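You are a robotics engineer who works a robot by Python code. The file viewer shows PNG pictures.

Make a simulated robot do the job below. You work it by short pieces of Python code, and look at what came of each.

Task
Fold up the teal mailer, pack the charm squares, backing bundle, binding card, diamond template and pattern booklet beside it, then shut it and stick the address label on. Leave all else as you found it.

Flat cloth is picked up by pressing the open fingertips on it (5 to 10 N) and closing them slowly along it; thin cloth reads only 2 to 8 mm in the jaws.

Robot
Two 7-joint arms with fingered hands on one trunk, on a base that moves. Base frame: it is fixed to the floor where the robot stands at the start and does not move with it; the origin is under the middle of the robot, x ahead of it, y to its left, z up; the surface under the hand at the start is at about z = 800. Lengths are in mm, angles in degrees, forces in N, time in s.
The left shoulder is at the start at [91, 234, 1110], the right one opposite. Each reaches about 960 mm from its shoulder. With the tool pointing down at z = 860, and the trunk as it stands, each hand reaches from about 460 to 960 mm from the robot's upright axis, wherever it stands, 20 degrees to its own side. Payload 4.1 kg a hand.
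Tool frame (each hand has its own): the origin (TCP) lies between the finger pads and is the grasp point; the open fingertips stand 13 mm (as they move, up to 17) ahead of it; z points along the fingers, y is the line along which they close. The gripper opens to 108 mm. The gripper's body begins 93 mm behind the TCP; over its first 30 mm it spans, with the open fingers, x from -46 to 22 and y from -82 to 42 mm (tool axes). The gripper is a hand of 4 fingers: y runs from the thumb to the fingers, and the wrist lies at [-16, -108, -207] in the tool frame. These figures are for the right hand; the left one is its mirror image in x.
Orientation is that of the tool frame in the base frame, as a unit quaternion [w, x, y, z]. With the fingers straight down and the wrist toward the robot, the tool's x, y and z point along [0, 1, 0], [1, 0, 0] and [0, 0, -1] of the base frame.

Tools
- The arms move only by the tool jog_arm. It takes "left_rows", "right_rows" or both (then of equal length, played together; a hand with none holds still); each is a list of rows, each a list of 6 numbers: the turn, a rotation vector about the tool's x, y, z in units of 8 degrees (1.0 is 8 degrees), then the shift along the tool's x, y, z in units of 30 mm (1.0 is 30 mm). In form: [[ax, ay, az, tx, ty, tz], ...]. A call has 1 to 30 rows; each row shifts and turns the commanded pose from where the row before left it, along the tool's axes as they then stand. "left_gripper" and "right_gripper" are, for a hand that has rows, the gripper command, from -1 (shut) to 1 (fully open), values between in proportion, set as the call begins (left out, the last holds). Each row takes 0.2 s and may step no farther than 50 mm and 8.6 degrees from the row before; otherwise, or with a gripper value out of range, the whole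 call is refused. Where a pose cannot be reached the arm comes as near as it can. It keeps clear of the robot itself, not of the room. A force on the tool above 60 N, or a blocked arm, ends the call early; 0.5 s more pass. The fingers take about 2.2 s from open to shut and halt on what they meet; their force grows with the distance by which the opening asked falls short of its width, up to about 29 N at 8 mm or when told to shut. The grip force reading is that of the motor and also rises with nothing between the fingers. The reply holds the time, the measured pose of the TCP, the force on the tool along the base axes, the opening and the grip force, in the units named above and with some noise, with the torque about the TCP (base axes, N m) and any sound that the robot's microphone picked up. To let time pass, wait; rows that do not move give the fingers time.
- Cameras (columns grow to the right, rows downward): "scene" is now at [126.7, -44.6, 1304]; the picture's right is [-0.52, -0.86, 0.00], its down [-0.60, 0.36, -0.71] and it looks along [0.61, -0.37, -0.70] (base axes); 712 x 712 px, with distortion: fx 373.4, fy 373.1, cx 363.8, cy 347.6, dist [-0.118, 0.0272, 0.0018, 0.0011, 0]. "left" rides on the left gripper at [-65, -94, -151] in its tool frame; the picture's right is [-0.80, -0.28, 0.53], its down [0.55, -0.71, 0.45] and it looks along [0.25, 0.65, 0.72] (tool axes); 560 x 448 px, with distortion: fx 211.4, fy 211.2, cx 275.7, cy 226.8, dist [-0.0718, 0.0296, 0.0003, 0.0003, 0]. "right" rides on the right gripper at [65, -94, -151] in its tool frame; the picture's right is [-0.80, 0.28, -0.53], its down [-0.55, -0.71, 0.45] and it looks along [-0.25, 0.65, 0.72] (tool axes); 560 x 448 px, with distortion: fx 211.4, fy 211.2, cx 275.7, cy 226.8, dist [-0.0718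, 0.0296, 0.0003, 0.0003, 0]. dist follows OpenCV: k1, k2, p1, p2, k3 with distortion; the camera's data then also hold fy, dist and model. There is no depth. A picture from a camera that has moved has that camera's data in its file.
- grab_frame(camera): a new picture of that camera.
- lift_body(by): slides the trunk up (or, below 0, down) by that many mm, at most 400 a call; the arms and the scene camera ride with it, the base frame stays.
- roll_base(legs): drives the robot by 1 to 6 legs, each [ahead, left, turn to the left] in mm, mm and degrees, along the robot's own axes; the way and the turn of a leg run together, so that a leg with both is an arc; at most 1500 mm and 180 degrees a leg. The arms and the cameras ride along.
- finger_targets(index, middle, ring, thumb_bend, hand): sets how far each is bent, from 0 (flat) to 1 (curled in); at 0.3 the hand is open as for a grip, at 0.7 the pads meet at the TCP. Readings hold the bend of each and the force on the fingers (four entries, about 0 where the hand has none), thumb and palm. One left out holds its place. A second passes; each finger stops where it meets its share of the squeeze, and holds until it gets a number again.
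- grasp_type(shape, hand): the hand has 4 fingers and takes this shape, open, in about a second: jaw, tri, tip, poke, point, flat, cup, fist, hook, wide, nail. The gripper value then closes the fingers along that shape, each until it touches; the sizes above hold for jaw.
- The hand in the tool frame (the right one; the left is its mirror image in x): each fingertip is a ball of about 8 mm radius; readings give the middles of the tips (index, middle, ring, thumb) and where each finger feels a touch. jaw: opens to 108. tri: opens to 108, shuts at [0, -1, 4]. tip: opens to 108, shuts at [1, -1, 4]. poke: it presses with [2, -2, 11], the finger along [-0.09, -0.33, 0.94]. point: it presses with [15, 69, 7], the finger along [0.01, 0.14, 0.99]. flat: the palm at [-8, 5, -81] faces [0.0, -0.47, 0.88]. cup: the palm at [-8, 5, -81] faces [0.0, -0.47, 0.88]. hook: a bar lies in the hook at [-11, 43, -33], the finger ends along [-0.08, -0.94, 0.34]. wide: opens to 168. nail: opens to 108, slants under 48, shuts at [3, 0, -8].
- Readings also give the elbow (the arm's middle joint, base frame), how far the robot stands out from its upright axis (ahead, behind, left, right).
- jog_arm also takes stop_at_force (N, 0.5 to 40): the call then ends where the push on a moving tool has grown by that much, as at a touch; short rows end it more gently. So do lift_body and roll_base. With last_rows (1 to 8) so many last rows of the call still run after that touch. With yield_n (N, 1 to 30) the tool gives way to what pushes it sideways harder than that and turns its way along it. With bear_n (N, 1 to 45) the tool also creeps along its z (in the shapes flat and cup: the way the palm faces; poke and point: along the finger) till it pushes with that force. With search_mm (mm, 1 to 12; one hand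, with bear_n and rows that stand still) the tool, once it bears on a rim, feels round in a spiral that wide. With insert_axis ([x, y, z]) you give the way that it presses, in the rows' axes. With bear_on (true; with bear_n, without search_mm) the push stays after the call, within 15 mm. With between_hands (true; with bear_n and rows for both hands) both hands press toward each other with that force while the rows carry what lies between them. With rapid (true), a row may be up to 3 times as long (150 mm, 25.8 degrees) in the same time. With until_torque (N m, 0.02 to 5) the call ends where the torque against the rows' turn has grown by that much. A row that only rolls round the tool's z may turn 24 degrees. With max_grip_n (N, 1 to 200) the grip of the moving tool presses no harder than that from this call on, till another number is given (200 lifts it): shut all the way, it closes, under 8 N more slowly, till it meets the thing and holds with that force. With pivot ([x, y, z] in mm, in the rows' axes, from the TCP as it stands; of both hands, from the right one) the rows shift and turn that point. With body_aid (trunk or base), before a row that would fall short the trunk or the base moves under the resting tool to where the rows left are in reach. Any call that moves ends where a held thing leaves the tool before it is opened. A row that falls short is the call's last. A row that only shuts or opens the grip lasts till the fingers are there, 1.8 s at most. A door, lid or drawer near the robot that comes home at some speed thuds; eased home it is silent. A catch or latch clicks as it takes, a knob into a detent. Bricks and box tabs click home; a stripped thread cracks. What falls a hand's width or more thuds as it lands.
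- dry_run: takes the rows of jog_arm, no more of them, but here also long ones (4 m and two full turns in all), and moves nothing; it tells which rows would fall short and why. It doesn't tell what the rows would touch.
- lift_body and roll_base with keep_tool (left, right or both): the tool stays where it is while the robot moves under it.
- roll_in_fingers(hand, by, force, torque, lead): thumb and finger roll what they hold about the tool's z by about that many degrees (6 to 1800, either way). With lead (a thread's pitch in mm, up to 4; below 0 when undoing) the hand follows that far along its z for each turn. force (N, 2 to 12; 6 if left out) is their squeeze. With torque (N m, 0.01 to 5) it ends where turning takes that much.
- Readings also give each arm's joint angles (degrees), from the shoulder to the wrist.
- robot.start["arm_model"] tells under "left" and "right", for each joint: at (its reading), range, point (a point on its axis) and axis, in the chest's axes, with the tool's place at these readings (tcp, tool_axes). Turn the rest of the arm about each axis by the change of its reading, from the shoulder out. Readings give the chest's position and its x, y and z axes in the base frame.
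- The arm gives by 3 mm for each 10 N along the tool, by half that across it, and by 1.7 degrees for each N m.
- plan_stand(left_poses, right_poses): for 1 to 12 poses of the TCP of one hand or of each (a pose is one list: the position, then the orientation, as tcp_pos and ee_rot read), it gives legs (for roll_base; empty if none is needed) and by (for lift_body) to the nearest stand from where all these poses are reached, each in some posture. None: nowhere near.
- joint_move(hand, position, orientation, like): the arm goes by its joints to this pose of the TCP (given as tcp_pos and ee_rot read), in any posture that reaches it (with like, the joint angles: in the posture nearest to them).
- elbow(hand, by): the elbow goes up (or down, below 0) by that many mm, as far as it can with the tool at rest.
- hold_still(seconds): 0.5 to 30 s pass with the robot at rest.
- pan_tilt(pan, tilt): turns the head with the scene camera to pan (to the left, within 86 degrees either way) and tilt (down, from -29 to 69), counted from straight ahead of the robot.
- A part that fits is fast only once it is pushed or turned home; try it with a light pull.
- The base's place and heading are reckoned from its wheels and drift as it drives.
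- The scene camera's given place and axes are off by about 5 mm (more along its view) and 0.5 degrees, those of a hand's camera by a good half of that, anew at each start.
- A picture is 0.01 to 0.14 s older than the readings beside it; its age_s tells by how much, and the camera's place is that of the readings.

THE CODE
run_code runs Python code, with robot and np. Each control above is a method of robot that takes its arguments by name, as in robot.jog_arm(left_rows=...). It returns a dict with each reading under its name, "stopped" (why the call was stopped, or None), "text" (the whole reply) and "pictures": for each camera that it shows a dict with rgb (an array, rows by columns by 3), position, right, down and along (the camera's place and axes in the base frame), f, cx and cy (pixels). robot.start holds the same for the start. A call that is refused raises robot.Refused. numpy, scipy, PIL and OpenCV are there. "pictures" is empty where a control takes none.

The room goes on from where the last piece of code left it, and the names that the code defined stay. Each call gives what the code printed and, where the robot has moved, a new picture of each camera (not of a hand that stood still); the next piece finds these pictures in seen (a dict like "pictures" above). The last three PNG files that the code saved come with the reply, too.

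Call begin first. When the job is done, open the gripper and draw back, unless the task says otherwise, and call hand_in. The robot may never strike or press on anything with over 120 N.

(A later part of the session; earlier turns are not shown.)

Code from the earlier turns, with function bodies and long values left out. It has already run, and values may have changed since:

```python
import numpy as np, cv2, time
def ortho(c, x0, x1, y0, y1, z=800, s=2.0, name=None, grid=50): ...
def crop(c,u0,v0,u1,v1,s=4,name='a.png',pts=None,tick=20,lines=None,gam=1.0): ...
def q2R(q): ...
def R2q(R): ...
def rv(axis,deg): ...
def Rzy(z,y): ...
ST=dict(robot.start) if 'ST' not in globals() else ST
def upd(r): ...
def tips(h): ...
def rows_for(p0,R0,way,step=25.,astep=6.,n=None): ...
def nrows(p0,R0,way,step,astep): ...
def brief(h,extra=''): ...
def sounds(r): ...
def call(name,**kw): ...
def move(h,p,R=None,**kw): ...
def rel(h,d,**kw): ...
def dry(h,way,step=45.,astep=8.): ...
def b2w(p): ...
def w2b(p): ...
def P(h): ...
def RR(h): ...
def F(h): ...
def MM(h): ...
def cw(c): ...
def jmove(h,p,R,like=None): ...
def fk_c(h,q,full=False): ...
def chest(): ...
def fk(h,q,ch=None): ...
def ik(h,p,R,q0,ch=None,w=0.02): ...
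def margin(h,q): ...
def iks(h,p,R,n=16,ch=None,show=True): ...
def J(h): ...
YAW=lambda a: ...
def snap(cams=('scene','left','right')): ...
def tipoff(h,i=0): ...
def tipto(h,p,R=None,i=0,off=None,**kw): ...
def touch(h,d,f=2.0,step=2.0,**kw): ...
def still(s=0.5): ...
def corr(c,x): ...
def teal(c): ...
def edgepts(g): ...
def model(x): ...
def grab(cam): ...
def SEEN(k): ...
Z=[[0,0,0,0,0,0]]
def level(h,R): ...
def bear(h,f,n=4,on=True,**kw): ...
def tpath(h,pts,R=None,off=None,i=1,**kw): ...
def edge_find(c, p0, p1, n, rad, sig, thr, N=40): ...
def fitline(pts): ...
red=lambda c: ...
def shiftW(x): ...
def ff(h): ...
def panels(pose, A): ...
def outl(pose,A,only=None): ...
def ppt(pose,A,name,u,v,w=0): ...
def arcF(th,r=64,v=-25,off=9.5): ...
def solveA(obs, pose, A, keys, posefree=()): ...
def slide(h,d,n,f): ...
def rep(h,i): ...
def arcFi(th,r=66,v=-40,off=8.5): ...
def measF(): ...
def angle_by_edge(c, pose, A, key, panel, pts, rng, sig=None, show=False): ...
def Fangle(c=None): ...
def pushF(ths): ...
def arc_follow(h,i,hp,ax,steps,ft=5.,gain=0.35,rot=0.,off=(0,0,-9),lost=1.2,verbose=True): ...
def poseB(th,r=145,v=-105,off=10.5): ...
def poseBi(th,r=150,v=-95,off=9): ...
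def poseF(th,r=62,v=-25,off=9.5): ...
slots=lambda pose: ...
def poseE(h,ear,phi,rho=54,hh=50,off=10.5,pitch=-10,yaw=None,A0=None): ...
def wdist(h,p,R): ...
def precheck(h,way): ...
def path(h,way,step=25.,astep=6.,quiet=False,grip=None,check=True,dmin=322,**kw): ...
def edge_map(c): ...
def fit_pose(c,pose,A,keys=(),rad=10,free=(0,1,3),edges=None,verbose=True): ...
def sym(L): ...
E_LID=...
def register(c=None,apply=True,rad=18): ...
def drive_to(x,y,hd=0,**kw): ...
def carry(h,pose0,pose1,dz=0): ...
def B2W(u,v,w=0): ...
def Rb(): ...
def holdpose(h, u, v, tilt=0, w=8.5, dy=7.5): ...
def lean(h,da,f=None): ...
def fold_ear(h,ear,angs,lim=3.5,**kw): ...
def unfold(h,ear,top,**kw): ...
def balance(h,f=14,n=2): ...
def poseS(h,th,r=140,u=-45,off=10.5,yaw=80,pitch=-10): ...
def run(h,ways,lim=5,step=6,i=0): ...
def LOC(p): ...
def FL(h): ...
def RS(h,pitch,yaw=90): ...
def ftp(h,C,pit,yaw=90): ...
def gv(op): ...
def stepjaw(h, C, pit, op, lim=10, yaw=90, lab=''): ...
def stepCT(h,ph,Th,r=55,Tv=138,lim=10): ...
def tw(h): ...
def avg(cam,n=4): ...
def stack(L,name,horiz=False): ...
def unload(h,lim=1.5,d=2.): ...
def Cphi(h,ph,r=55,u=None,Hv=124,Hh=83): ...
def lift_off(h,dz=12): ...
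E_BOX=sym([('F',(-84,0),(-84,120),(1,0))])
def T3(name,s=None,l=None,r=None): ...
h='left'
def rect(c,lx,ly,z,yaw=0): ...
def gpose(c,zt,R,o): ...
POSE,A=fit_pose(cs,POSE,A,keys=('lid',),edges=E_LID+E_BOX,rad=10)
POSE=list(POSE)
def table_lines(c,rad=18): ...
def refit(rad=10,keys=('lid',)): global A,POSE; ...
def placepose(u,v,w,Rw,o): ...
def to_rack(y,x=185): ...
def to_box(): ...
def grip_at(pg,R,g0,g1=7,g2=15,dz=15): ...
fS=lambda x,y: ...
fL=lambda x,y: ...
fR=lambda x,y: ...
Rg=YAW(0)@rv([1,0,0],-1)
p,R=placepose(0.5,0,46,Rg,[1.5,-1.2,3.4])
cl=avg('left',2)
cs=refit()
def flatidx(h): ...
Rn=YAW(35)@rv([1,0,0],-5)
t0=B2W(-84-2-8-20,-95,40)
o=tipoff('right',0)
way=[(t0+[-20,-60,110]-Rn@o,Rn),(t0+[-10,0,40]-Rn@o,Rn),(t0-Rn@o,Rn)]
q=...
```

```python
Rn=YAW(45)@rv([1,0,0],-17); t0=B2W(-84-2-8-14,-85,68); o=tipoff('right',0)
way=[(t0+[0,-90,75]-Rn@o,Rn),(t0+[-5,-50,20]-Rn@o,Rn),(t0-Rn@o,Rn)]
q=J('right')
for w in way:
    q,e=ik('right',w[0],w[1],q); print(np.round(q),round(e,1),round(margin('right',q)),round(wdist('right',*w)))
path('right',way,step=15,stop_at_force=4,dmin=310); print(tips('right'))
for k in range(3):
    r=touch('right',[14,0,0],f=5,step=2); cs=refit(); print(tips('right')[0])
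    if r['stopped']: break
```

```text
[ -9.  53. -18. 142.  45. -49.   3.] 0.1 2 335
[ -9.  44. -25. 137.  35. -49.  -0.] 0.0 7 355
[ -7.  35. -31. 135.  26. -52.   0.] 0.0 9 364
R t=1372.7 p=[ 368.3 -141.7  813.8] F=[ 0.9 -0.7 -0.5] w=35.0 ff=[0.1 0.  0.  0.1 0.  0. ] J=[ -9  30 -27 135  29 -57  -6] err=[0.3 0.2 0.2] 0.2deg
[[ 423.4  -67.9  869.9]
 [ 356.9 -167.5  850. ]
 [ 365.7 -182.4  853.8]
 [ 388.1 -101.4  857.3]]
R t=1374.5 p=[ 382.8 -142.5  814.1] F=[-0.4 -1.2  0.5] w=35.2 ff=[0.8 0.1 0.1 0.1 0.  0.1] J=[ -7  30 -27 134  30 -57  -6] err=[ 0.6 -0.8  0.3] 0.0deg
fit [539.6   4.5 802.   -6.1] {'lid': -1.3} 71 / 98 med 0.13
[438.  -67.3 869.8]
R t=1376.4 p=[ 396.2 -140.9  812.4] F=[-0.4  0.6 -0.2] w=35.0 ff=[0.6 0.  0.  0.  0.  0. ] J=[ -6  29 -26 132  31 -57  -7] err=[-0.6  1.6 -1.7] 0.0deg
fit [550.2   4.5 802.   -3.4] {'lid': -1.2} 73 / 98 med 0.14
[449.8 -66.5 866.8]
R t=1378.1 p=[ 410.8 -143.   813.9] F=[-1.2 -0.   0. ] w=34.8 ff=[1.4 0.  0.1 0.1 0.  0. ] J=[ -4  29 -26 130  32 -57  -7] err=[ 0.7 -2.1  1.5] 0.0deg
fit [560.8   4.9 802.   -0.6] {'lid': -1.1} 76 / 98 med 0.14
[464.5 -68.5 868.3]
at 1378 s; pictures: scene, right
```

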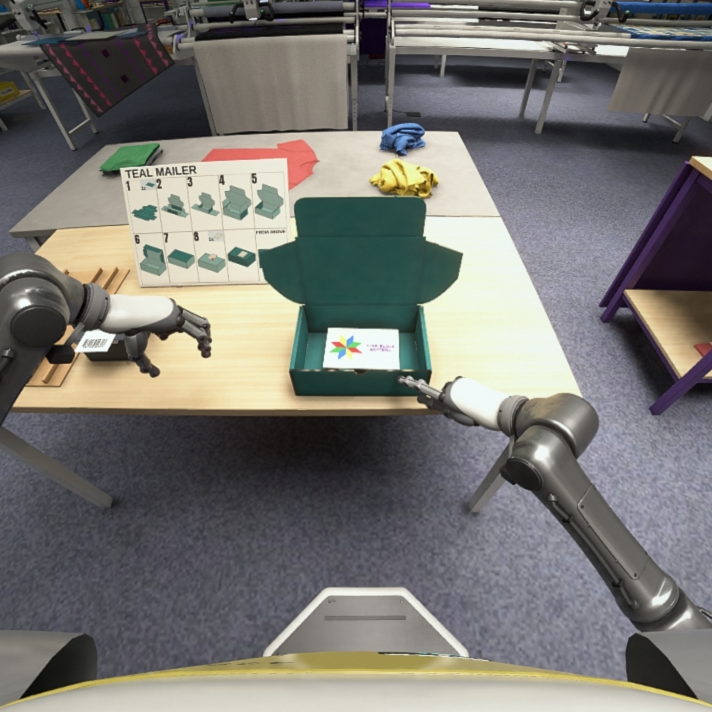

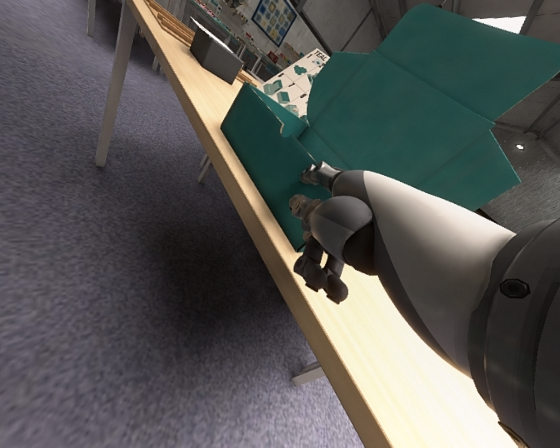

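```python
rel('right',[-12,-12,0],step=6)
Rs=Rb()@YAW(42)@rv([1,0,0],-40); ts=B2W(61.5,-12,221); o=tipoff('right',0); ps=ts-Rs@o
wayR=[(P('right')+[10,-30,90],None),(B2W(-20,-85,215)-Rs@o,Rs),(ps,Rs)]
q=J('right')
for w in wayR:
    Rw=RR('right') if w[1] is None else w[1]
    q,e=ik('right',w[0],Rw,q); print(np.round(q),round(e,1),round(margin('right',q)),round(wdist('right',w[0],Rw)))
def tuckC(al,th,r=58,v=12,off=10):
    a=np.radians(al); b=np.radians(al+th)
    return B2W(84-164*np.sin(a)-r*np.sin(b)+off*np.cos(b),v,84+164*np.cos(a)+r*np.cos(b)+off*np.sin(b))
OPK=np.array([-1.3,0.9,3.2])
q=J('left')
for yw,pt in((-75,-12),):
  Rk=Rb()@YAW(yw)@rv([1,0,0],pt)
  for al,th in((-1,-10),(6,45),(6,105)):
    p=tuckC(al,th)-Rk@OPK; q,e=ik('left',p,Rk,q); print(np.round(q),round(e,1),round(margin('left',q)),round(wdist('left',p,Rk)))
```

```text
R t=1379.2 p=[ 397.2 -153.9  812.5] F=[0.3 0.6 0.3] w=35.2 ff=[0.  0.  0.  0.  0.  0.1] J=[ -6  31 -25 132  33 -56  -7] err=[-1.7  1.  -1.4] 0.0deg
[  0.  38. -18. 140.  42. -65.   1.] 0.0 4 344
[  3.  26. -17. 128.  40. -43.  -9.] 0.0 16 406
[ 16.  16. -21. 114.  33. -44.  -8.] 0.0 30 470
[ 64.  21. -20.  80.  74. -85. -26.] 0.0 30 631
[ 55.  23. -20. 101.  72. -88. -14.] 0.0 27 552
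[ 48.  23. -22. 105.  69. -85. -15.] 0.0 30 533
at 1379 s; pictures: scene, right
```

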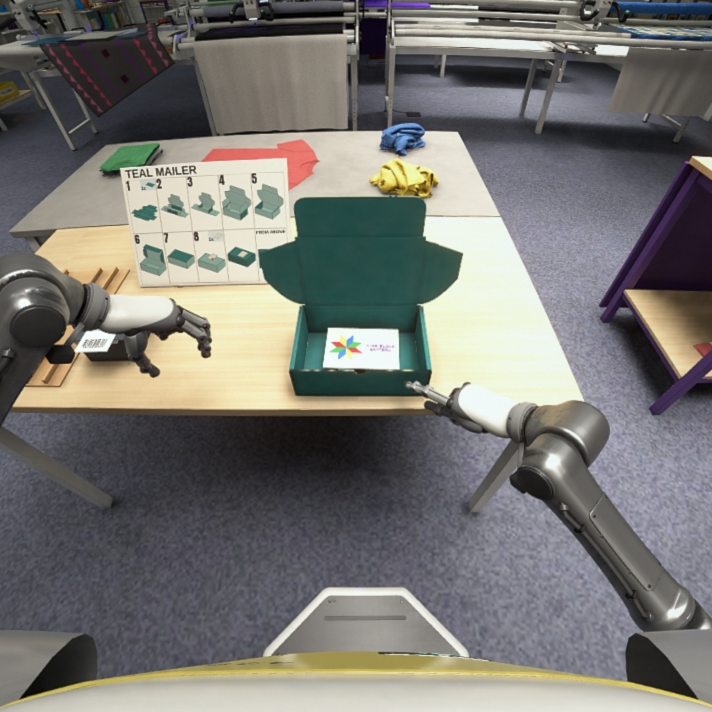

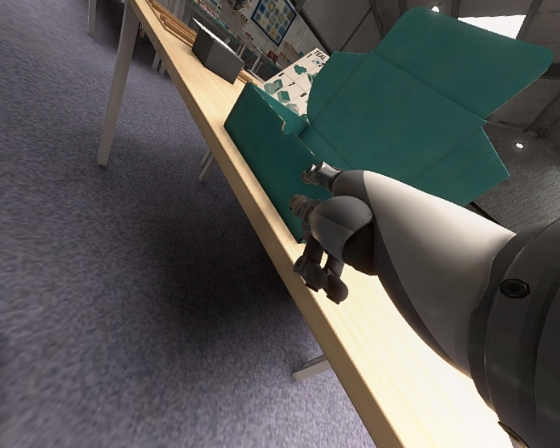

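```python
path('right',wayR,step=15,stop_at_force=4); print(LOC(tips('right')))
call('grasp_type',shape='poke',hand='left'); still(1.0); print(ST['left_fingertips'])
Rk=Rb()@YAW(-75)@rv([1,0,0],-12); c0=tuckC(-1,-13)
way=[(np.array([500,200,1060.]),YAW(-65)@rv([1,0,0],-12)),(np.array([560,120,1160.]),Rk),(c0+[0,0,55]-Rk@OPK,Rk)]
path('left',way,step=20); path('left',[(c0-Rk@OPK,Rk)],step=8,stop_at_force=3); print(LOC(tips('left')))
```

```text
R t=1392.3 p=[585.6 -57.7 937. ] F=[ 0.3  0.2 -0.7] w=34.8 ff=[0. 0. 0. 0. 0. 0.] J=[ 16  16 -21 115  32 -45  -7] err=[1.2 1.3 2. ] 0.2deg
[[  62.9  -10.7  223. ]
 [   3.7  -95.6  158. ]
 [  10.8 -111.6  159.7]
 [  32.4  -36.9  191.7]]
[[-3.2, -1.1, 3.3], [9.5, -3.9, -50.6], [27.1, -7.6, -58.2], [-5.6, -3.9, -43.9]]
L t=1400.2 p=[ 670.1   16.5 1160.3] F=[0.2 0.4 0.1] w=0.0 ff=[0.  0.  0.1 0.1 0.  0. ] J=[ 70  26 -24  80  81 -84 -21] err=[-2.3 -1.  -1.5] 0.3deg
L t=1402.8 p=[ 674.9   16.2 1105.8] F=[-0.5  0.2 -0.9] w=0.0 ff=[0.1 0.  0.  0.1 0.1 0.1] J=[ 66  25 -25  81  79 -81 -24] err=[ 2.5 -1.3 -1. ] 0.3deg
[[111.5  11.5 301.5]
 [119.6  28.7 352.5]
 [135.4  38.2 359.2]
 [105.4  23.5 346. ]]
at 1403 s; pictures: scene, right, left
```

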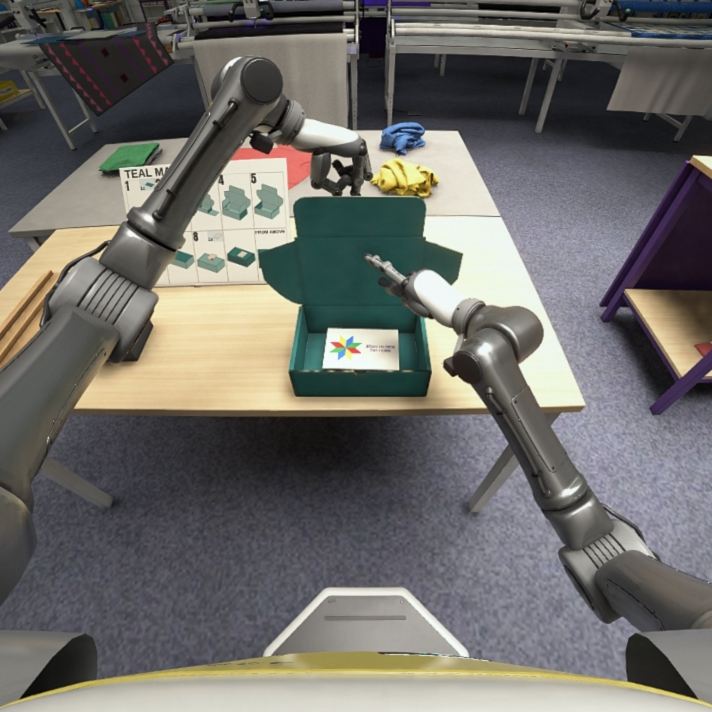

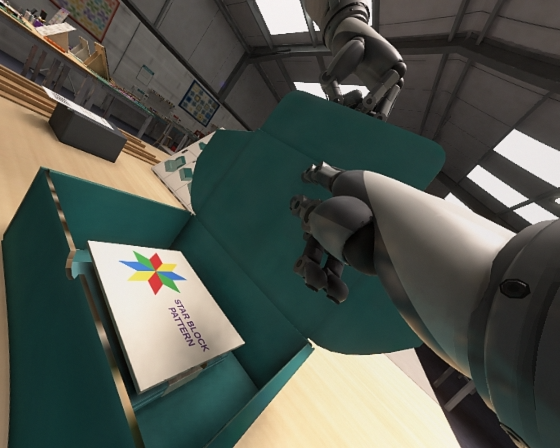

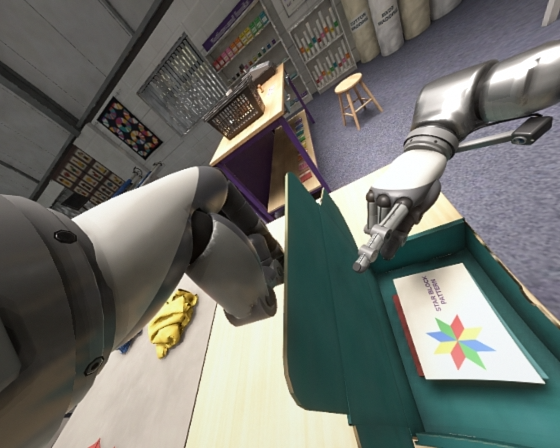

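```python
rel('right',Rb()@[0,9,-1],step=5)
OPK=tipoff('left',0)
ways=[((al,th),(tuckC(al,th,56,0)-Rk@OPK,Rk)) for al,th in((-1,-5),(3,2),(6,6),(6,15),(6,28),(6,42),(6,56))]
ok=run('left',ways,lim=7,step=5)
cl=avg('left',2); cs=avg('scene',2)
A2=dict(A,lid=6,tuck=56); P2,A2=fit_pose(cs,POSE,A2,keys=('lid','tuck'),edges=E_LID+E_BOX,rad=8)
crop(cs,230,150,500,420,3.5,'a.png',lines=outl(P2,A2,['F','lid','tuck','wL','wR']))
```

```text
R t=1403.6 p=[585.8 -50.  937.4] F=[0.3 0.6 0.5] w=34.8 ff=[0.  0.  0.1 0.  0.  0. ] J=[ 16  15 -21 115  31 -45  -7] err=[0.8 0.6 1.5] 0.0deg
(-1, -5) [ 663.8    3.7 1105.9] [ 0.7  0.6 -1. ] [0.1 0.  0.1 0.  0.  0. ] [0.1 0.  0.  0.  0.  0. ]
(3, 2) [ 639.     3.8 1106.4] [-0.2  0.  -0.6] [0.  0.  0.  0.  0.4 0. ] [0.1 0.  0.  0.  0.  0. ]
(6, 6) [ 629.3    4.5 1106. ] [1.5 0.1 2. ] [0.4 0.  0.  0.  2.4 0. ] [2.1 0.  0.  0.  0.  0.1]
(6, 15) [ 617.9    3.5 1105.8] [3.1 1.3 2.2] [3.4 0.  0.  0.  0.2 0. ] [4.2 0.  0.  0.  0.1 0. ]
(6, 28) [ 605.     6.2 1097.2] [3.8 0.5 1.5] [3.9 0.  0.  0.  0.1 0. ] [4.9 0.1 0.1 0.1 0.  0.1]
(6, 42) [ 595.5    3.7 1094.5] [5.  1.2 1.7] [4.8 0.1 0.  0.  0.1 0.1] [6. 0. 0. 0. 0. 0.]
(6, 56) [ 585.1    3.3 1085. ] [4.  1.2 3.5] [5.1 0.  0.  0.  0.1 0. ] [6.2 0.  0.  0.  0.1 0.1]
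fit [571.   11.5 802.   -4.9] {'lid': 8.2, 'tuck': 45.7} 20 / 98 med 0.29
at 1412 s; pictures: scene, right, left, a.png
```

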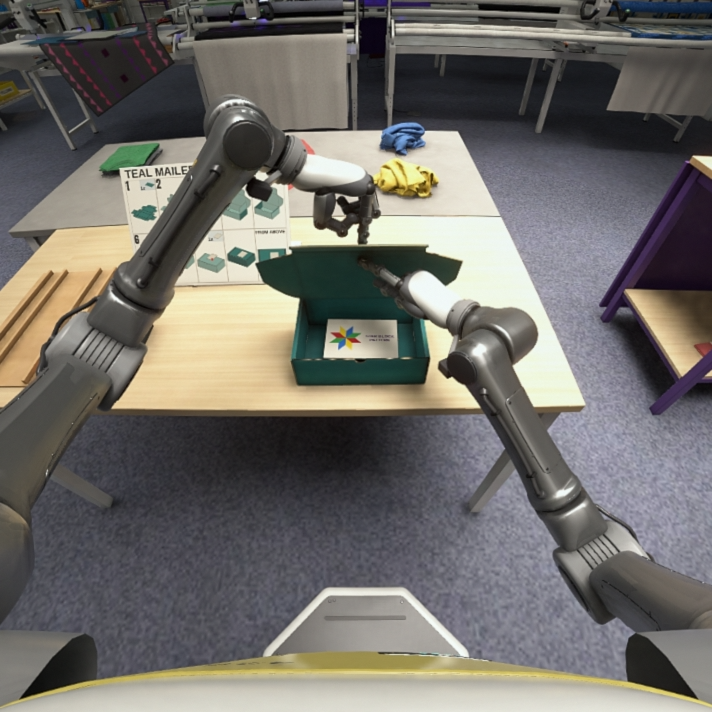

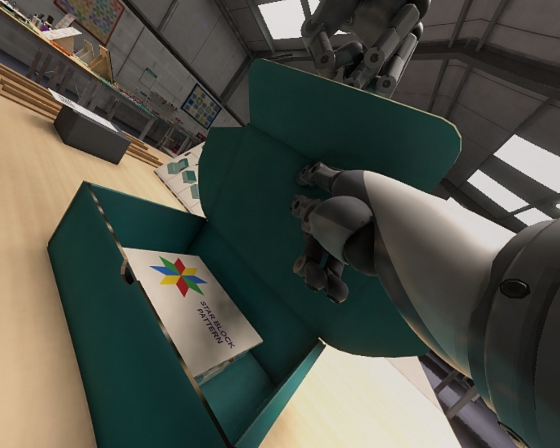

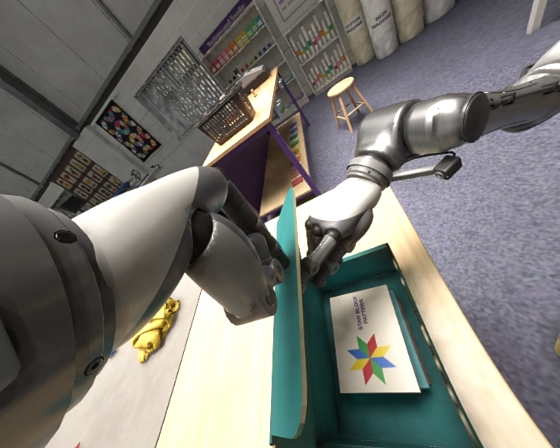

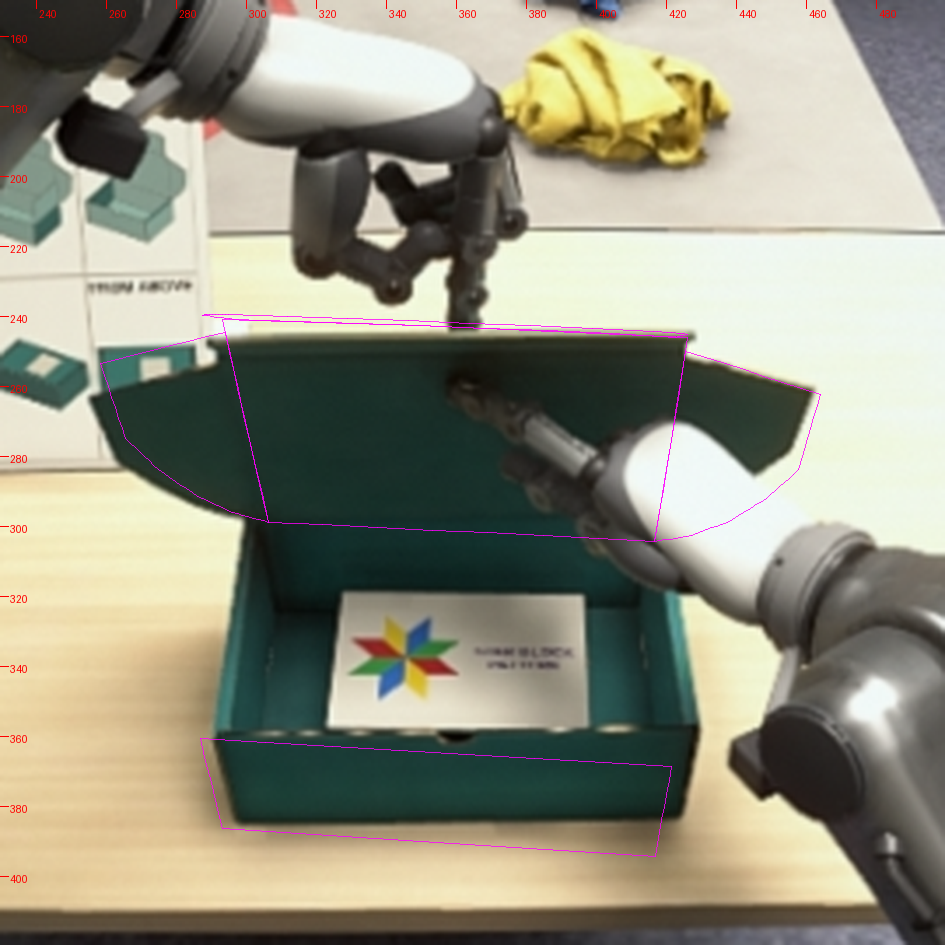

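```python
f=lambda x,y:(230+x/3.5-.5,150+y/3.5-.5)
obs=[(cs,'base',(-86,129.5),f(233,823)),(cs,'base',(-86,-129.5),f(681,820)),(cs,'wL',(298,189.5),f(90,398)),(cs,'wR',(298,-189.5),f(814,389)),(cs,'lid',(332,117),f(208,343)),(cs,'lid',(332,-117),f(694,337))]
P2,A2=solveA(obs,POSE,dict(A,lid=15),['lid'],posefree=(0,1,3))
POSE=list(P2[:4]); A['lid']=A2['lid']
def tuck_state(h='left'):
    H=ppt(POSE,A,'lid',332,0); d=LOC(tips(h)[0])-LOC(H); L=np.hypot(d[0],d[2]); be=np.degrees(np.arctan2(-d[0],d[2]))+np.degrees(np.arcsin(9/L))
    print('r %.1f beta %.1f theta %.1f'%(np.sqrt(L*L-81),be,be-A['lid'])); return be-A['lid']
A['tuck']=tuck_state(); print(LOC(tips('right'))[0])
cr=avg('right',2)
crop(cl,220,160,480,448,3.5,'b.png',lines=outl(POSE,A,['F','lid','tuck','wL','wR']))
crop(cr,20,30,480,448,2.2,'c.png',lines=outl(POSE,A,['F','lid','tuck','wL','wR']))
```

```text
{'lid': 16.4} [586.    7.2 802.    0.1   0.    0. ] res [-0.   0.7  0.2  0.3  0.4 -1.7 -0.4 -1.4  2.4  1.4 -2.6  1.6]
r 56.0 beta 51.8 theta 35.5
[ 31.4  -4.2 216.3]
at 1412 s; pictures: b.png, c.png
```

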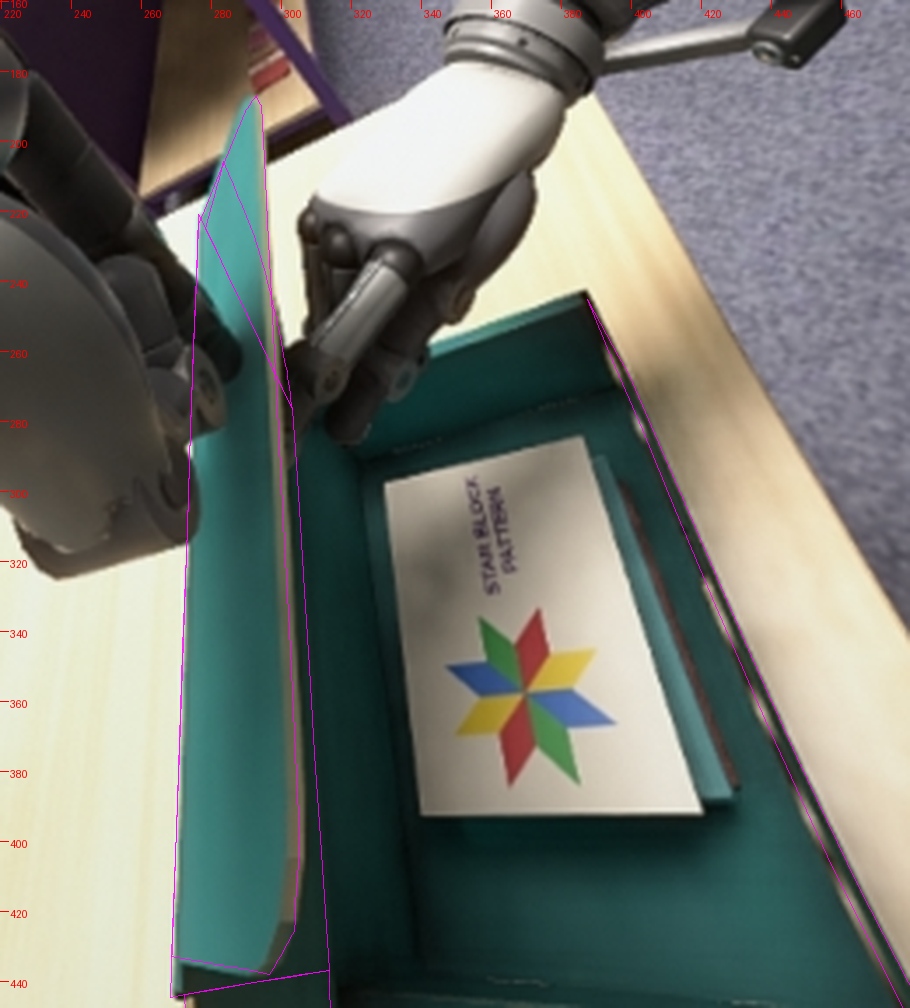

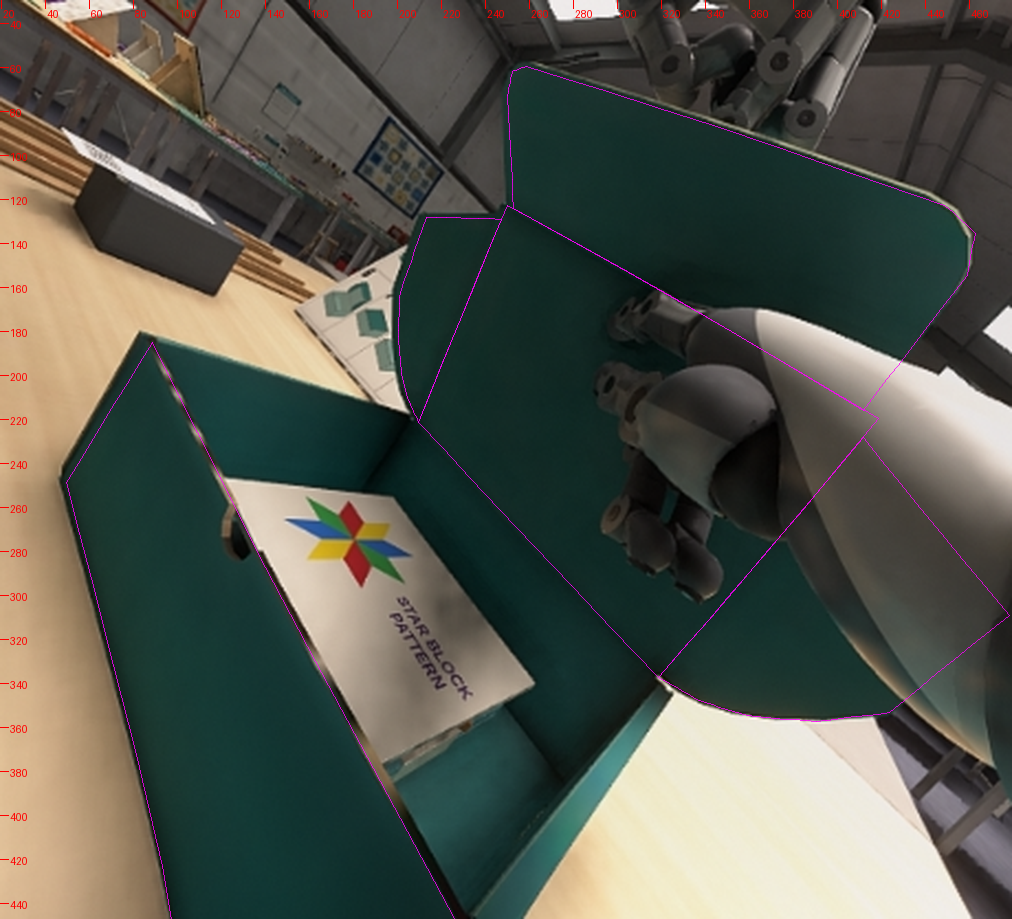

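```python
E_BOX=sym([('base',(-86,0),(-86,122),(-1,0))])
def est():
    global POSE
    P2,_=fit_pose(grab('scene'),POSE,A,edges=E_BOX,rad=6,free=(0,3),verbose=False); POSE=list(P2)
    t=LOC(tips('right')[0]); d=np.array([84-t[0],t[2]-84]); A['lid']=np.degrees(np.arctan2(d[0],d[1])-np.arcsin(7/np.linalg.norm(d)))
    print('POSE',np.round(POSE,1),'lid %.1f'%A['lid'],end=' '); A['tuck']=tuck_state()
est()
def tuck_to(ths,r=56):
    for th in ths:
        ok=run('left',[(th,(tuckC(A['lid'],th,r,-3,9)-Rk@OPK,Rk))],lim=8,step=5); est()
        if not ok: return False
    return True
ok=tuck_to([46,56,66])
if ok:
    a=np.radians(A['lid']); dn=Rb()@[np.sin(a),0,-np.cos(a)]
    rel('right',dn*30,step=4,stop_at_force=6); est()
cl=avg('left',2); crop(cl,220,160,480,448,3.5,'b.png',lines=outl(POSE,A,['F','lid','tuck','wL','wR']))
```

```text
POSE [590.1   7.2 802.    0.4] lid 20.4 r 54.5 beta 44.2 theta 23.8
46 [ 566.3    4.  1071.3] [ 4.  -0.7  4.3] [4.3 0.  0.2 0.1 0.1 0.1] [5.3 0.  0.1 0.1 0.  0. ]
POSE [591.7   7.2 802.    1. ] lid 20.9 r 59.3 beta 66.2 theta 45.3
56 [ 564.1    3.9 1059.8] [ 2.9 -1.1  4.7] [4.2 0.  0.1 0.  0.  0.1] [4.6 0.  0.1 0.  0.  0. ]
POSE [591.6   7.2 802.    0.9] lid 20.6 r 56.6 beta 78.3 theta 57.7
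66 [ 561.7    4.2 1051.8] [ 1.7 -1.1  4.2] [3.9 0.  0.1 0.  0.1 0. ] [3.7 0.  0.  0.  0.  0. ]
POSE [591.7   7.2 802.    1. ] lid 20.1 r 57.8 beta 87.1 theta 67.0
R t=1417.5 p=[593.2 -49.4 908.5] F=[-1.4 -0.4  0.7] w=35.7 ff=[2.  0.  0.  0.1 0.2 0.1] J=[ 15  15 -22 111  33 -40 -10] err=[-2.   0.5  0.3] 0.0deg
POSE [591.8   7.2 802.    0.9] lid 19.3 r 57.8 beta 89.4 theta 70.1
at 1418 s; pictures: scene, right, left, b.png
```

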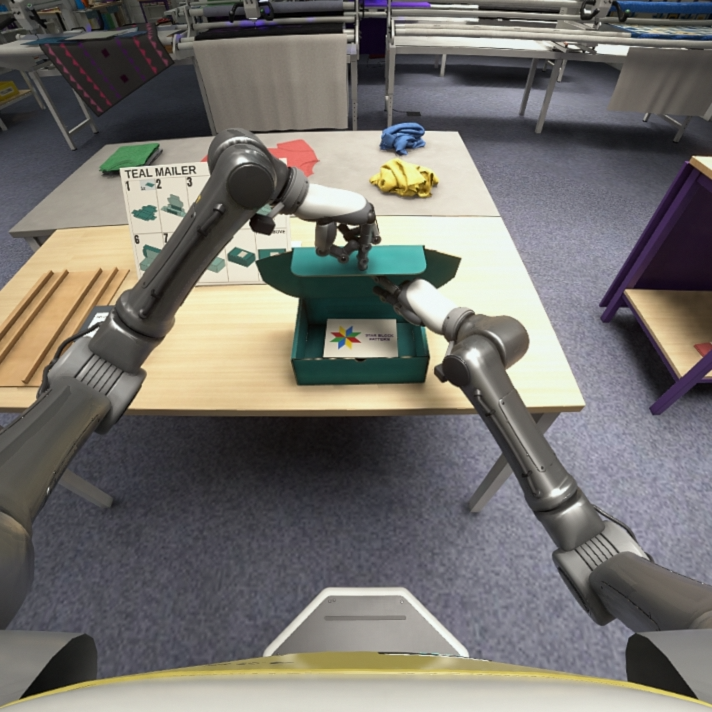

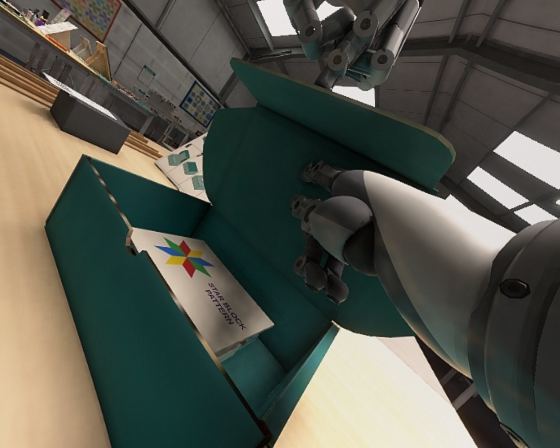

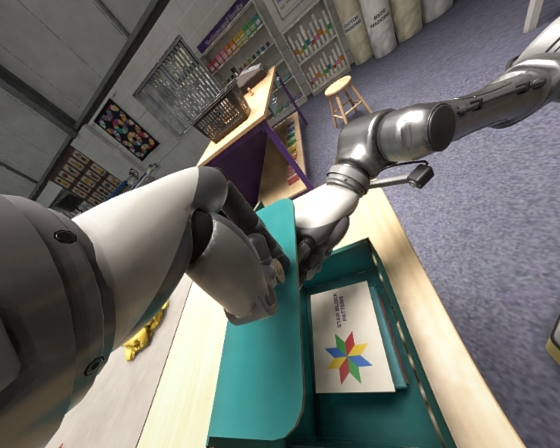

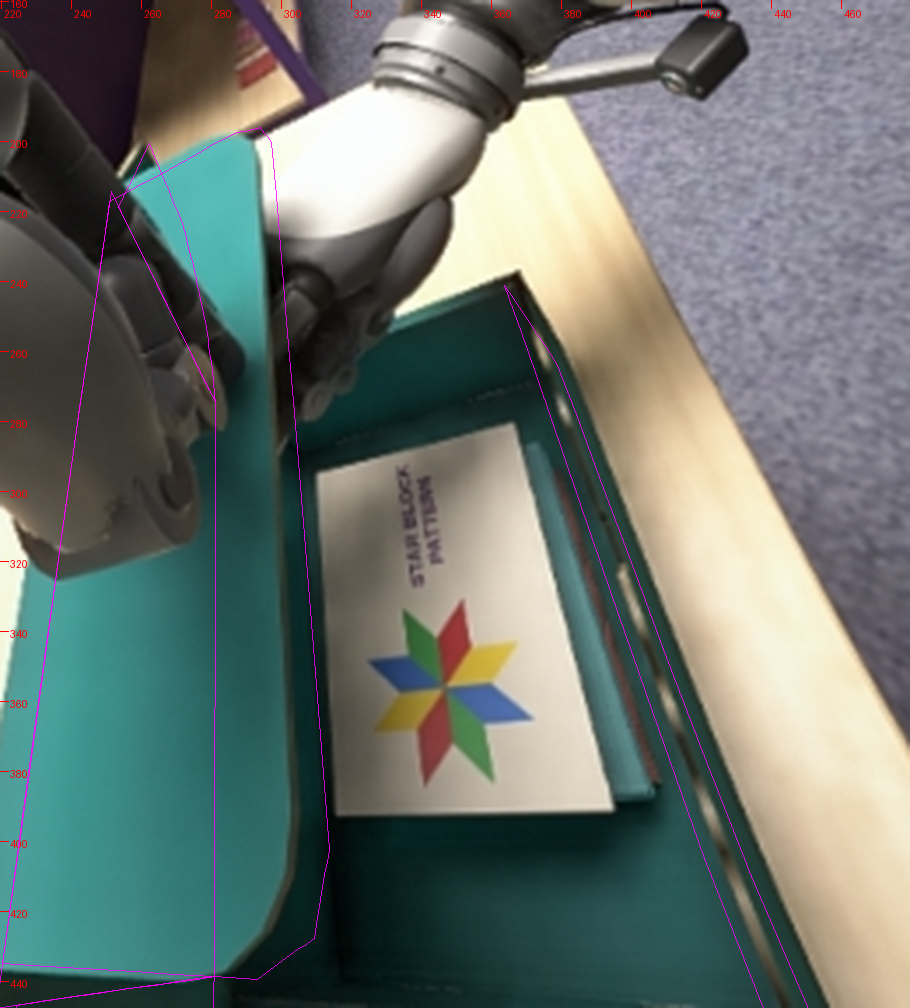

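```python
def est():
    global POSE
    P2,_=fit_pose(grab('scene'),POSE,A,edges=E_BOX,rad=6,free=(0,3),verbose=False); POSE=list(P2); POSE[0]-=2.5; POSE[3]-=0.5
    t=LOC(tips('right')[0]); d=np.array([84-t[0],t[2]-84]); A['lid']=np.degrees(np.arctan2(d[0],d[1])-np.arcsin(9.5/np.linalg.norm(d)))
    print('POSE',np.round(POSE,1),'lid %.1f'%A['lid'],end=' '); A['tuck']=tuck_state()
est()
ok=tuck_to([82,92,100],r=57)
cl=avg('left',2); crop(cl,160,160,480,448,3.3,'b.png',lines=outl(POSE,A,['F','lid','tuck','wL','wR']))
cr=avg('right',2); crop(cr,20,30,480,448,2.2,'c.png',lines=outl(POSE,A,['F','lid','tuck','wL','wR']))
```

```text
POSE [589.2   7.2 802.    0.4] lid 16.9 r 61.4 beta 91.5 theta 74.5
82 [ 568.8    1.5 1042.7] [-0.7  1.   2.7] [3.8 0.1 0.  0.  0.  0.1] [0.  0.  0.1 0.  0.1 0.1]
POSE [589.3   7.2 802.    0.4] lid 16.5 r 57.1 beta 99.5 theta 83.0
92 [ 570.6    0.7 1032.1] [-0.6  1.4  3.4] [3.6 0.  0.1 0.1 0.1 0.1] [0.  0.  0.1 0.  0.  0. ]
POSE [589.2   7.2 802.    0.4] lid 16.3 r 56.8 beta 110.3 theta 94.1
100 [ 574.    -0.5 1025.7] [-1.4  0.8  4. ] [3.6 0.  0.  0.  0.  0. ] [0.  0.  0.  0.  0.1 0.1]
POSE [589.3   7.2 802.    0.4] lid 16.5 r 54.7 beta 117.7 theta 101.2
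at 1420 s; pictures: scene, left, b.png, c.png
```

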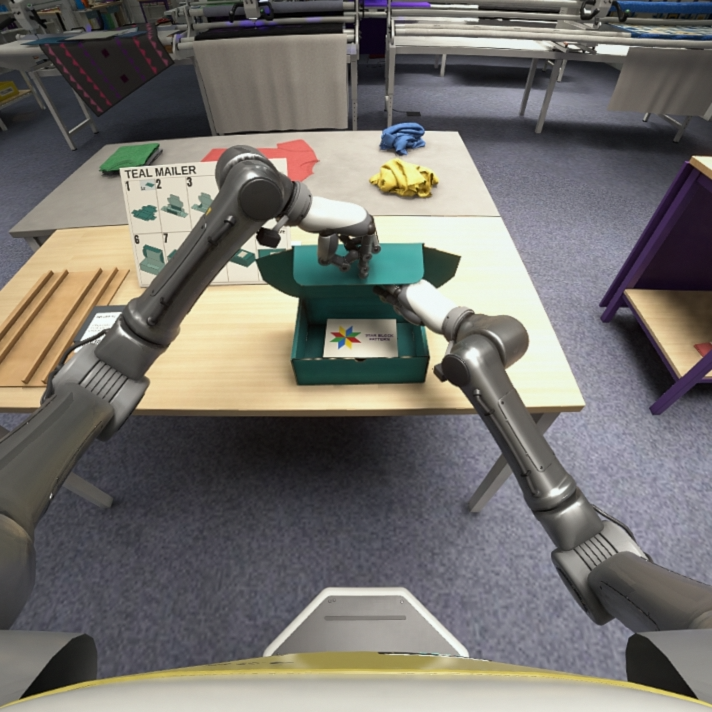

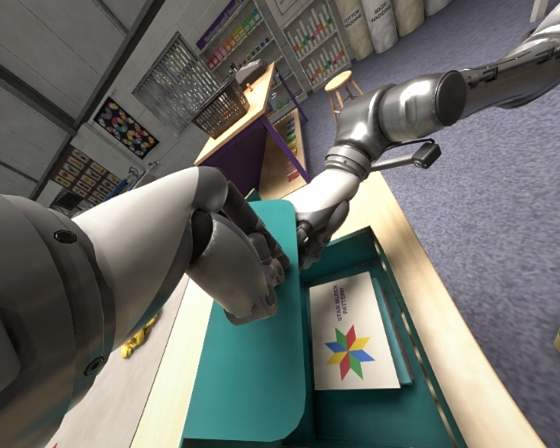

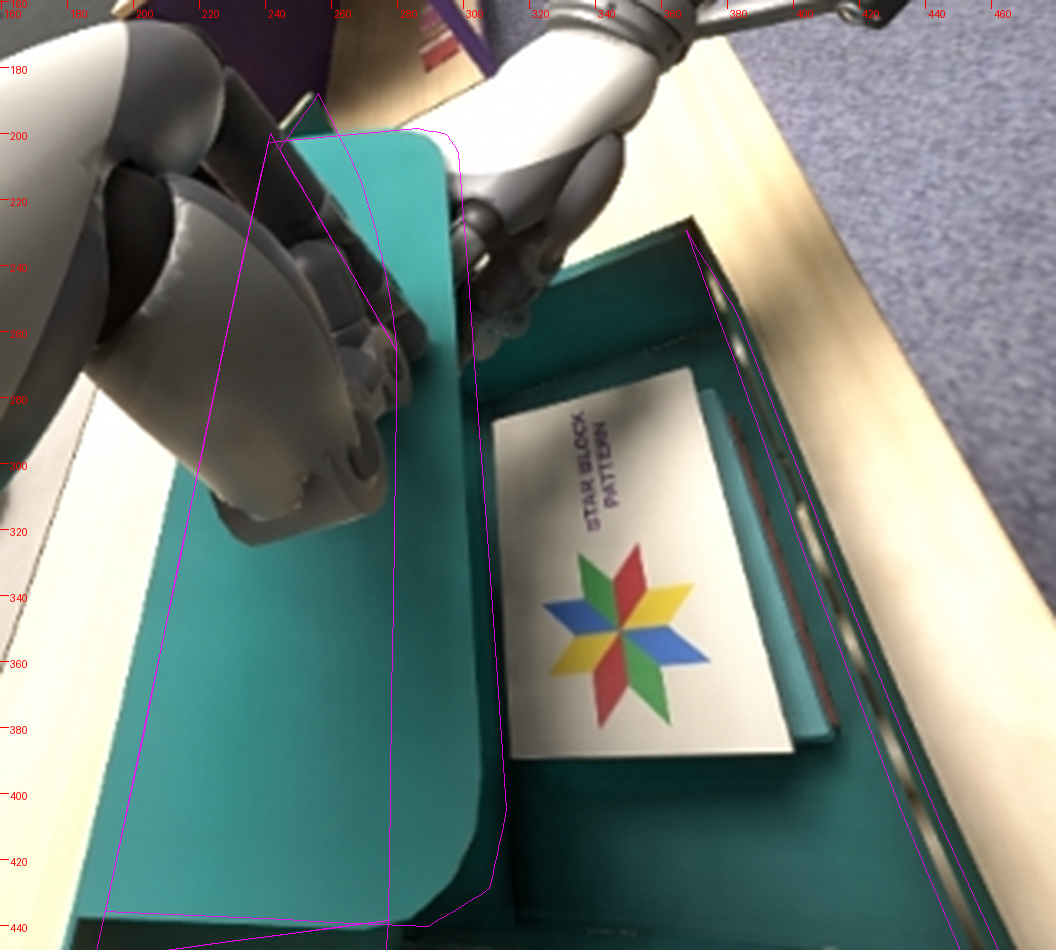

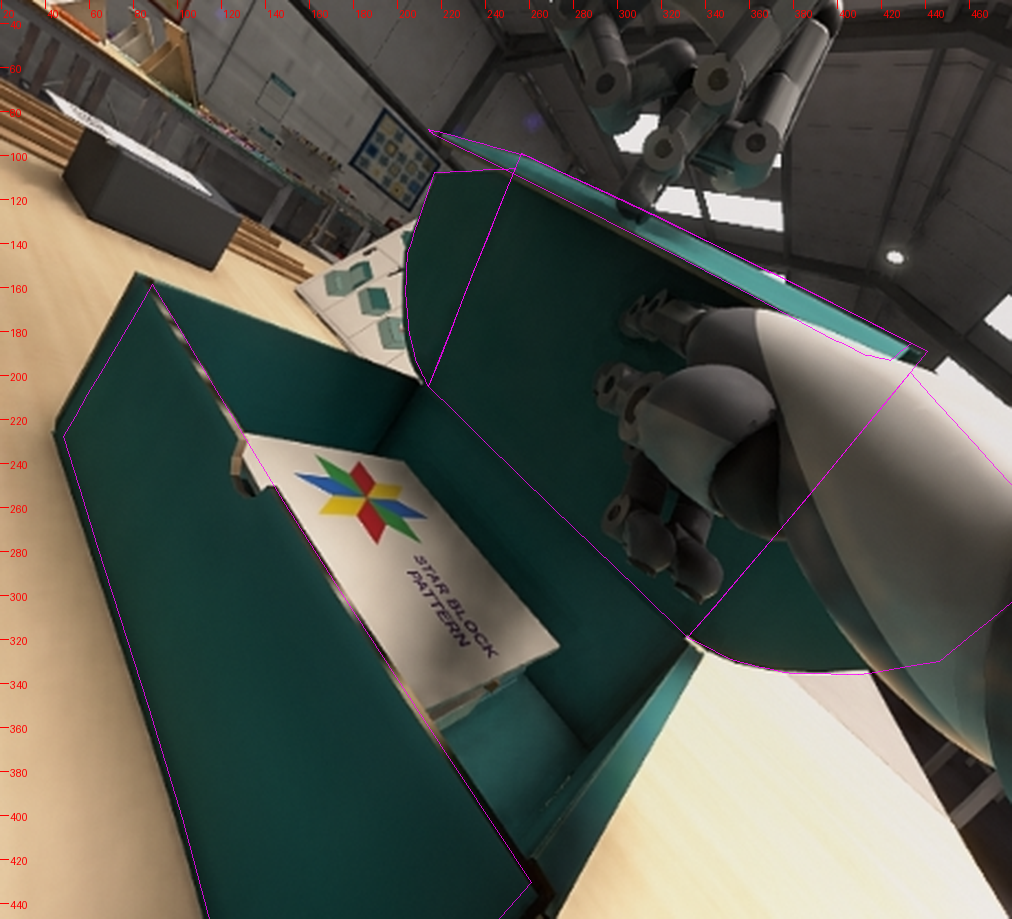

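```python
back=RR('right')@np.array([0,0.88,0.47])
rel('right',-back*95,step=10,stop_at_force=3); print(LOC(tips('right'))[0])
al=A['lid']-2
ways=[(th,(tuckC(al,th,60,-3,9)-Rk@OPK,Rk)) for th in (90,75,60,45)]
run('left',ways,lim=8,step=8)
rel('left',[0,10,55],step=12); still(1.0)
cs=avg('scene',2); cl=avg('left',2); cr=avg('right',2)
crop(cs,240,190,480,400,4.5,'a.png',tick=10)
```

```text
R t=1424.7 p=[ 524.4 -111.2  888.7] F=[ 0.1 -0.4  0.1] w=35.5 ff=[0. 0. 0. 0. 0. 0.] J=[  4  23 -21 121  38 -38 -12] err=[ 0.8 -0.6  0.3] 0.0deg
[-28.  -67.2 174.1]
90 [ 575.     0.8 1037.4] [-0.6  0.6  1. ] [1.1 0.  0.  0.  0.  0.1] [0.  0.1 0.  0.  0.  0. ]
75 [ 574.2    1.5 1052.4] [0.8 0.3 1.9] [0.8 0.  0.  0.  0.  0.1] [0. 0. 0. 0. 0. 0.]
60 [ 576.6    2.9 1068.9] [0.  0.3 0.2] [0.  0.1 0.  0.  0.  0.1] [0.1 0.  0.1 0.  0.1 0.1]
45 [ 584.7    2.  1082.1] [ 0.4 -0.6 -0.8] [0.1 0.  0.  0.1 0.  0. ] [0.1 0.1 0.  0.  0.  0.1]
L t=1430.4 p=[ 587.6   15.7 1141.5] F=[-0.2 -0.3 -0.3] w=0.0 ff=[0.1 0.  0.  0.  0.1 0.1] J=[ 60  29 -23 103  79 -85  -9] err=[0.6 0.8 1.8] 0.0deg
at 1431 s; pictures: scene, right, left, a.png
```

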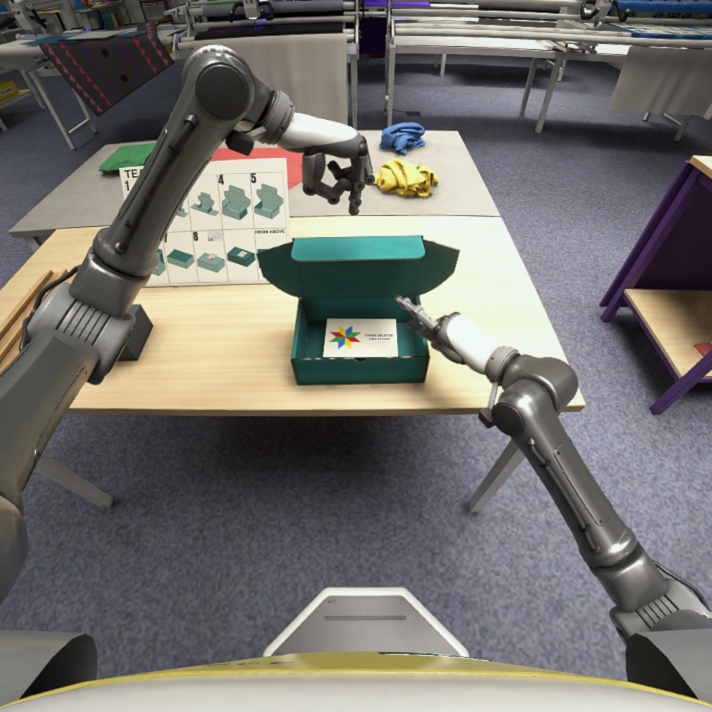

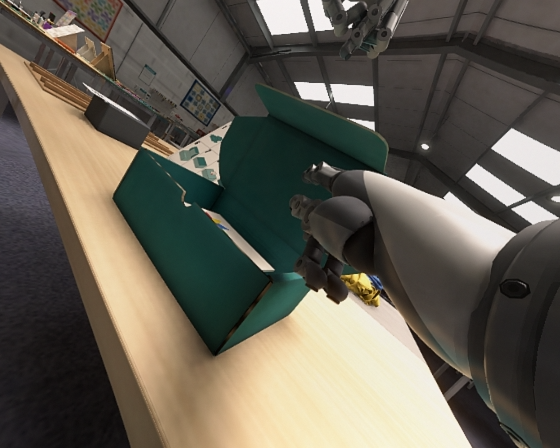

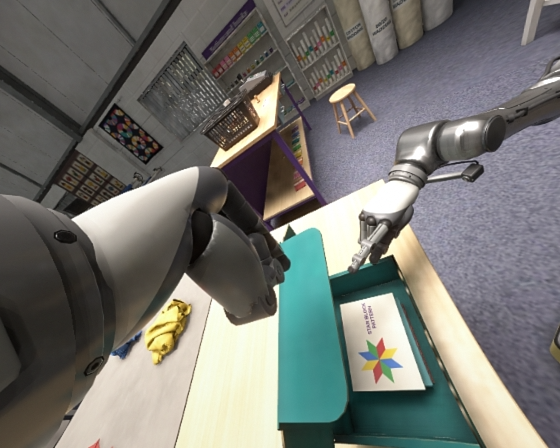

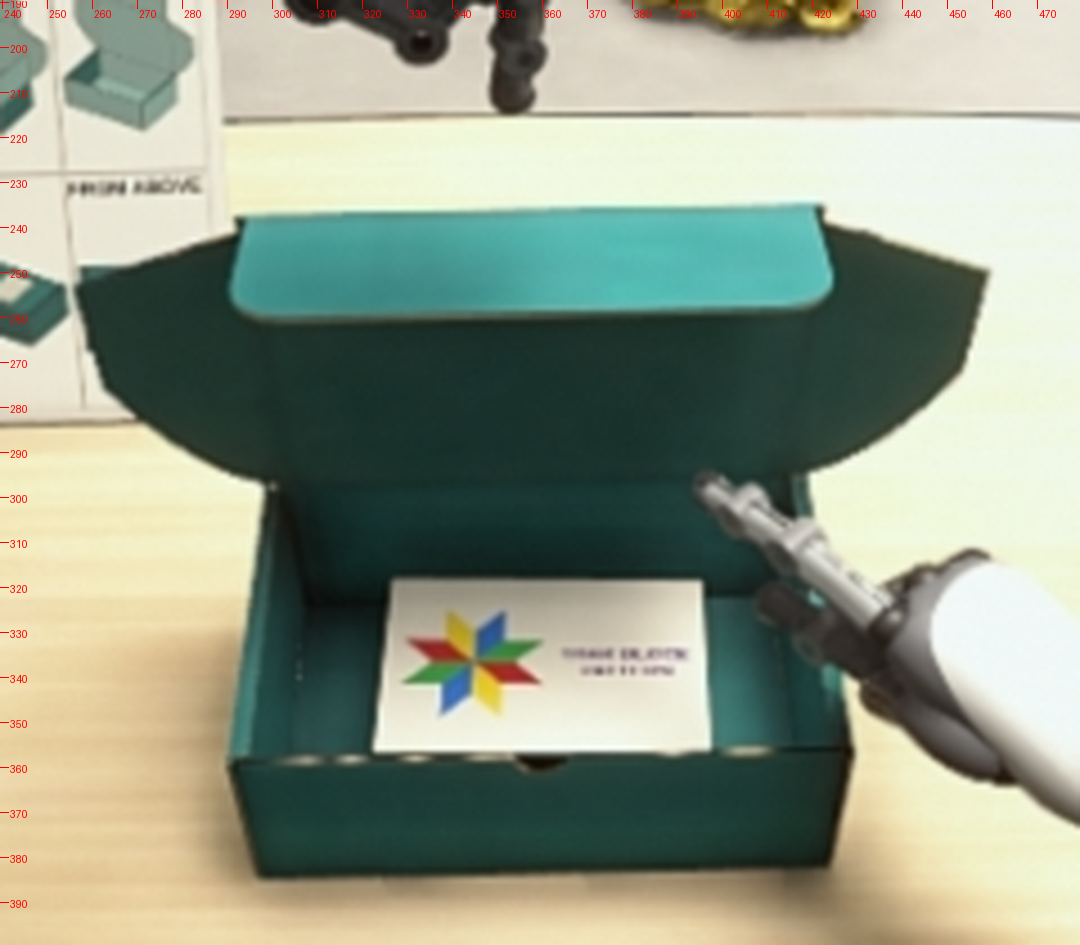

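```python
f=lambda x,y:(240+x/4.5-.5,190+y/4.5-.5)
obs=[(cs,'base',(-86,129.5),f(257,879)),(cs,'base',(-86,-129.5),f(830,868)),(cs,'wL',(298,189.5),f(75,287)),(cs,'wR',(298,-189.5),f(989,271)),(cs,'wL',(239,189.5),f(103,389)),(cs,'wR',(239,-189.5),f(962,372)),(cs,'lid',(332,117),f(235,219)),(cs,'lid',(332,-117),f(825,207)),(cs,'tuck',(407,0),f(532,316))]
P2,A2=solveA(obs,POSE,dict(A,lid=8,tuck=65),['lid','tuck'],posefree=(0,1,3)); POSE=list(P2[:4]); A.update(A2)
crop(cl,200,160,480,448,3.3,'b.png',lines=outl(POSE,A,['F','lid','tuck','wL','wR']))
crop(cr,80,60,420,380,3,'c.png',lines=outl(POSE,A,['F','lid','tuck','wL','wR']))
rel('right',[-15,-15,35],step=12)
```

```text
{'lid': 7.8, 'tuck': 77.9} [587.5   7.6 802.    0.8   0.    0. ] res [-0.4  0.4  0.4  0.2 -0.1  0.3 -0.2 -0.   0.6 -0.8 -0.2 -0.7 -0.   0.1  0.1  0.4 -0.1  0. ]
R t=1433.1 p=[ 510.  -127.3  924.1] F=[-0.1  0.1 -0.5] w=35.5 ff=[0. 0. 0. 0. 0. 0.] J=[  4  26 -19 127  38 -42  -8] err=[ 0.3 -1.2  0.6] 0.0deg
at 1433 s; pictures: scene, right, b.png, c.png
```

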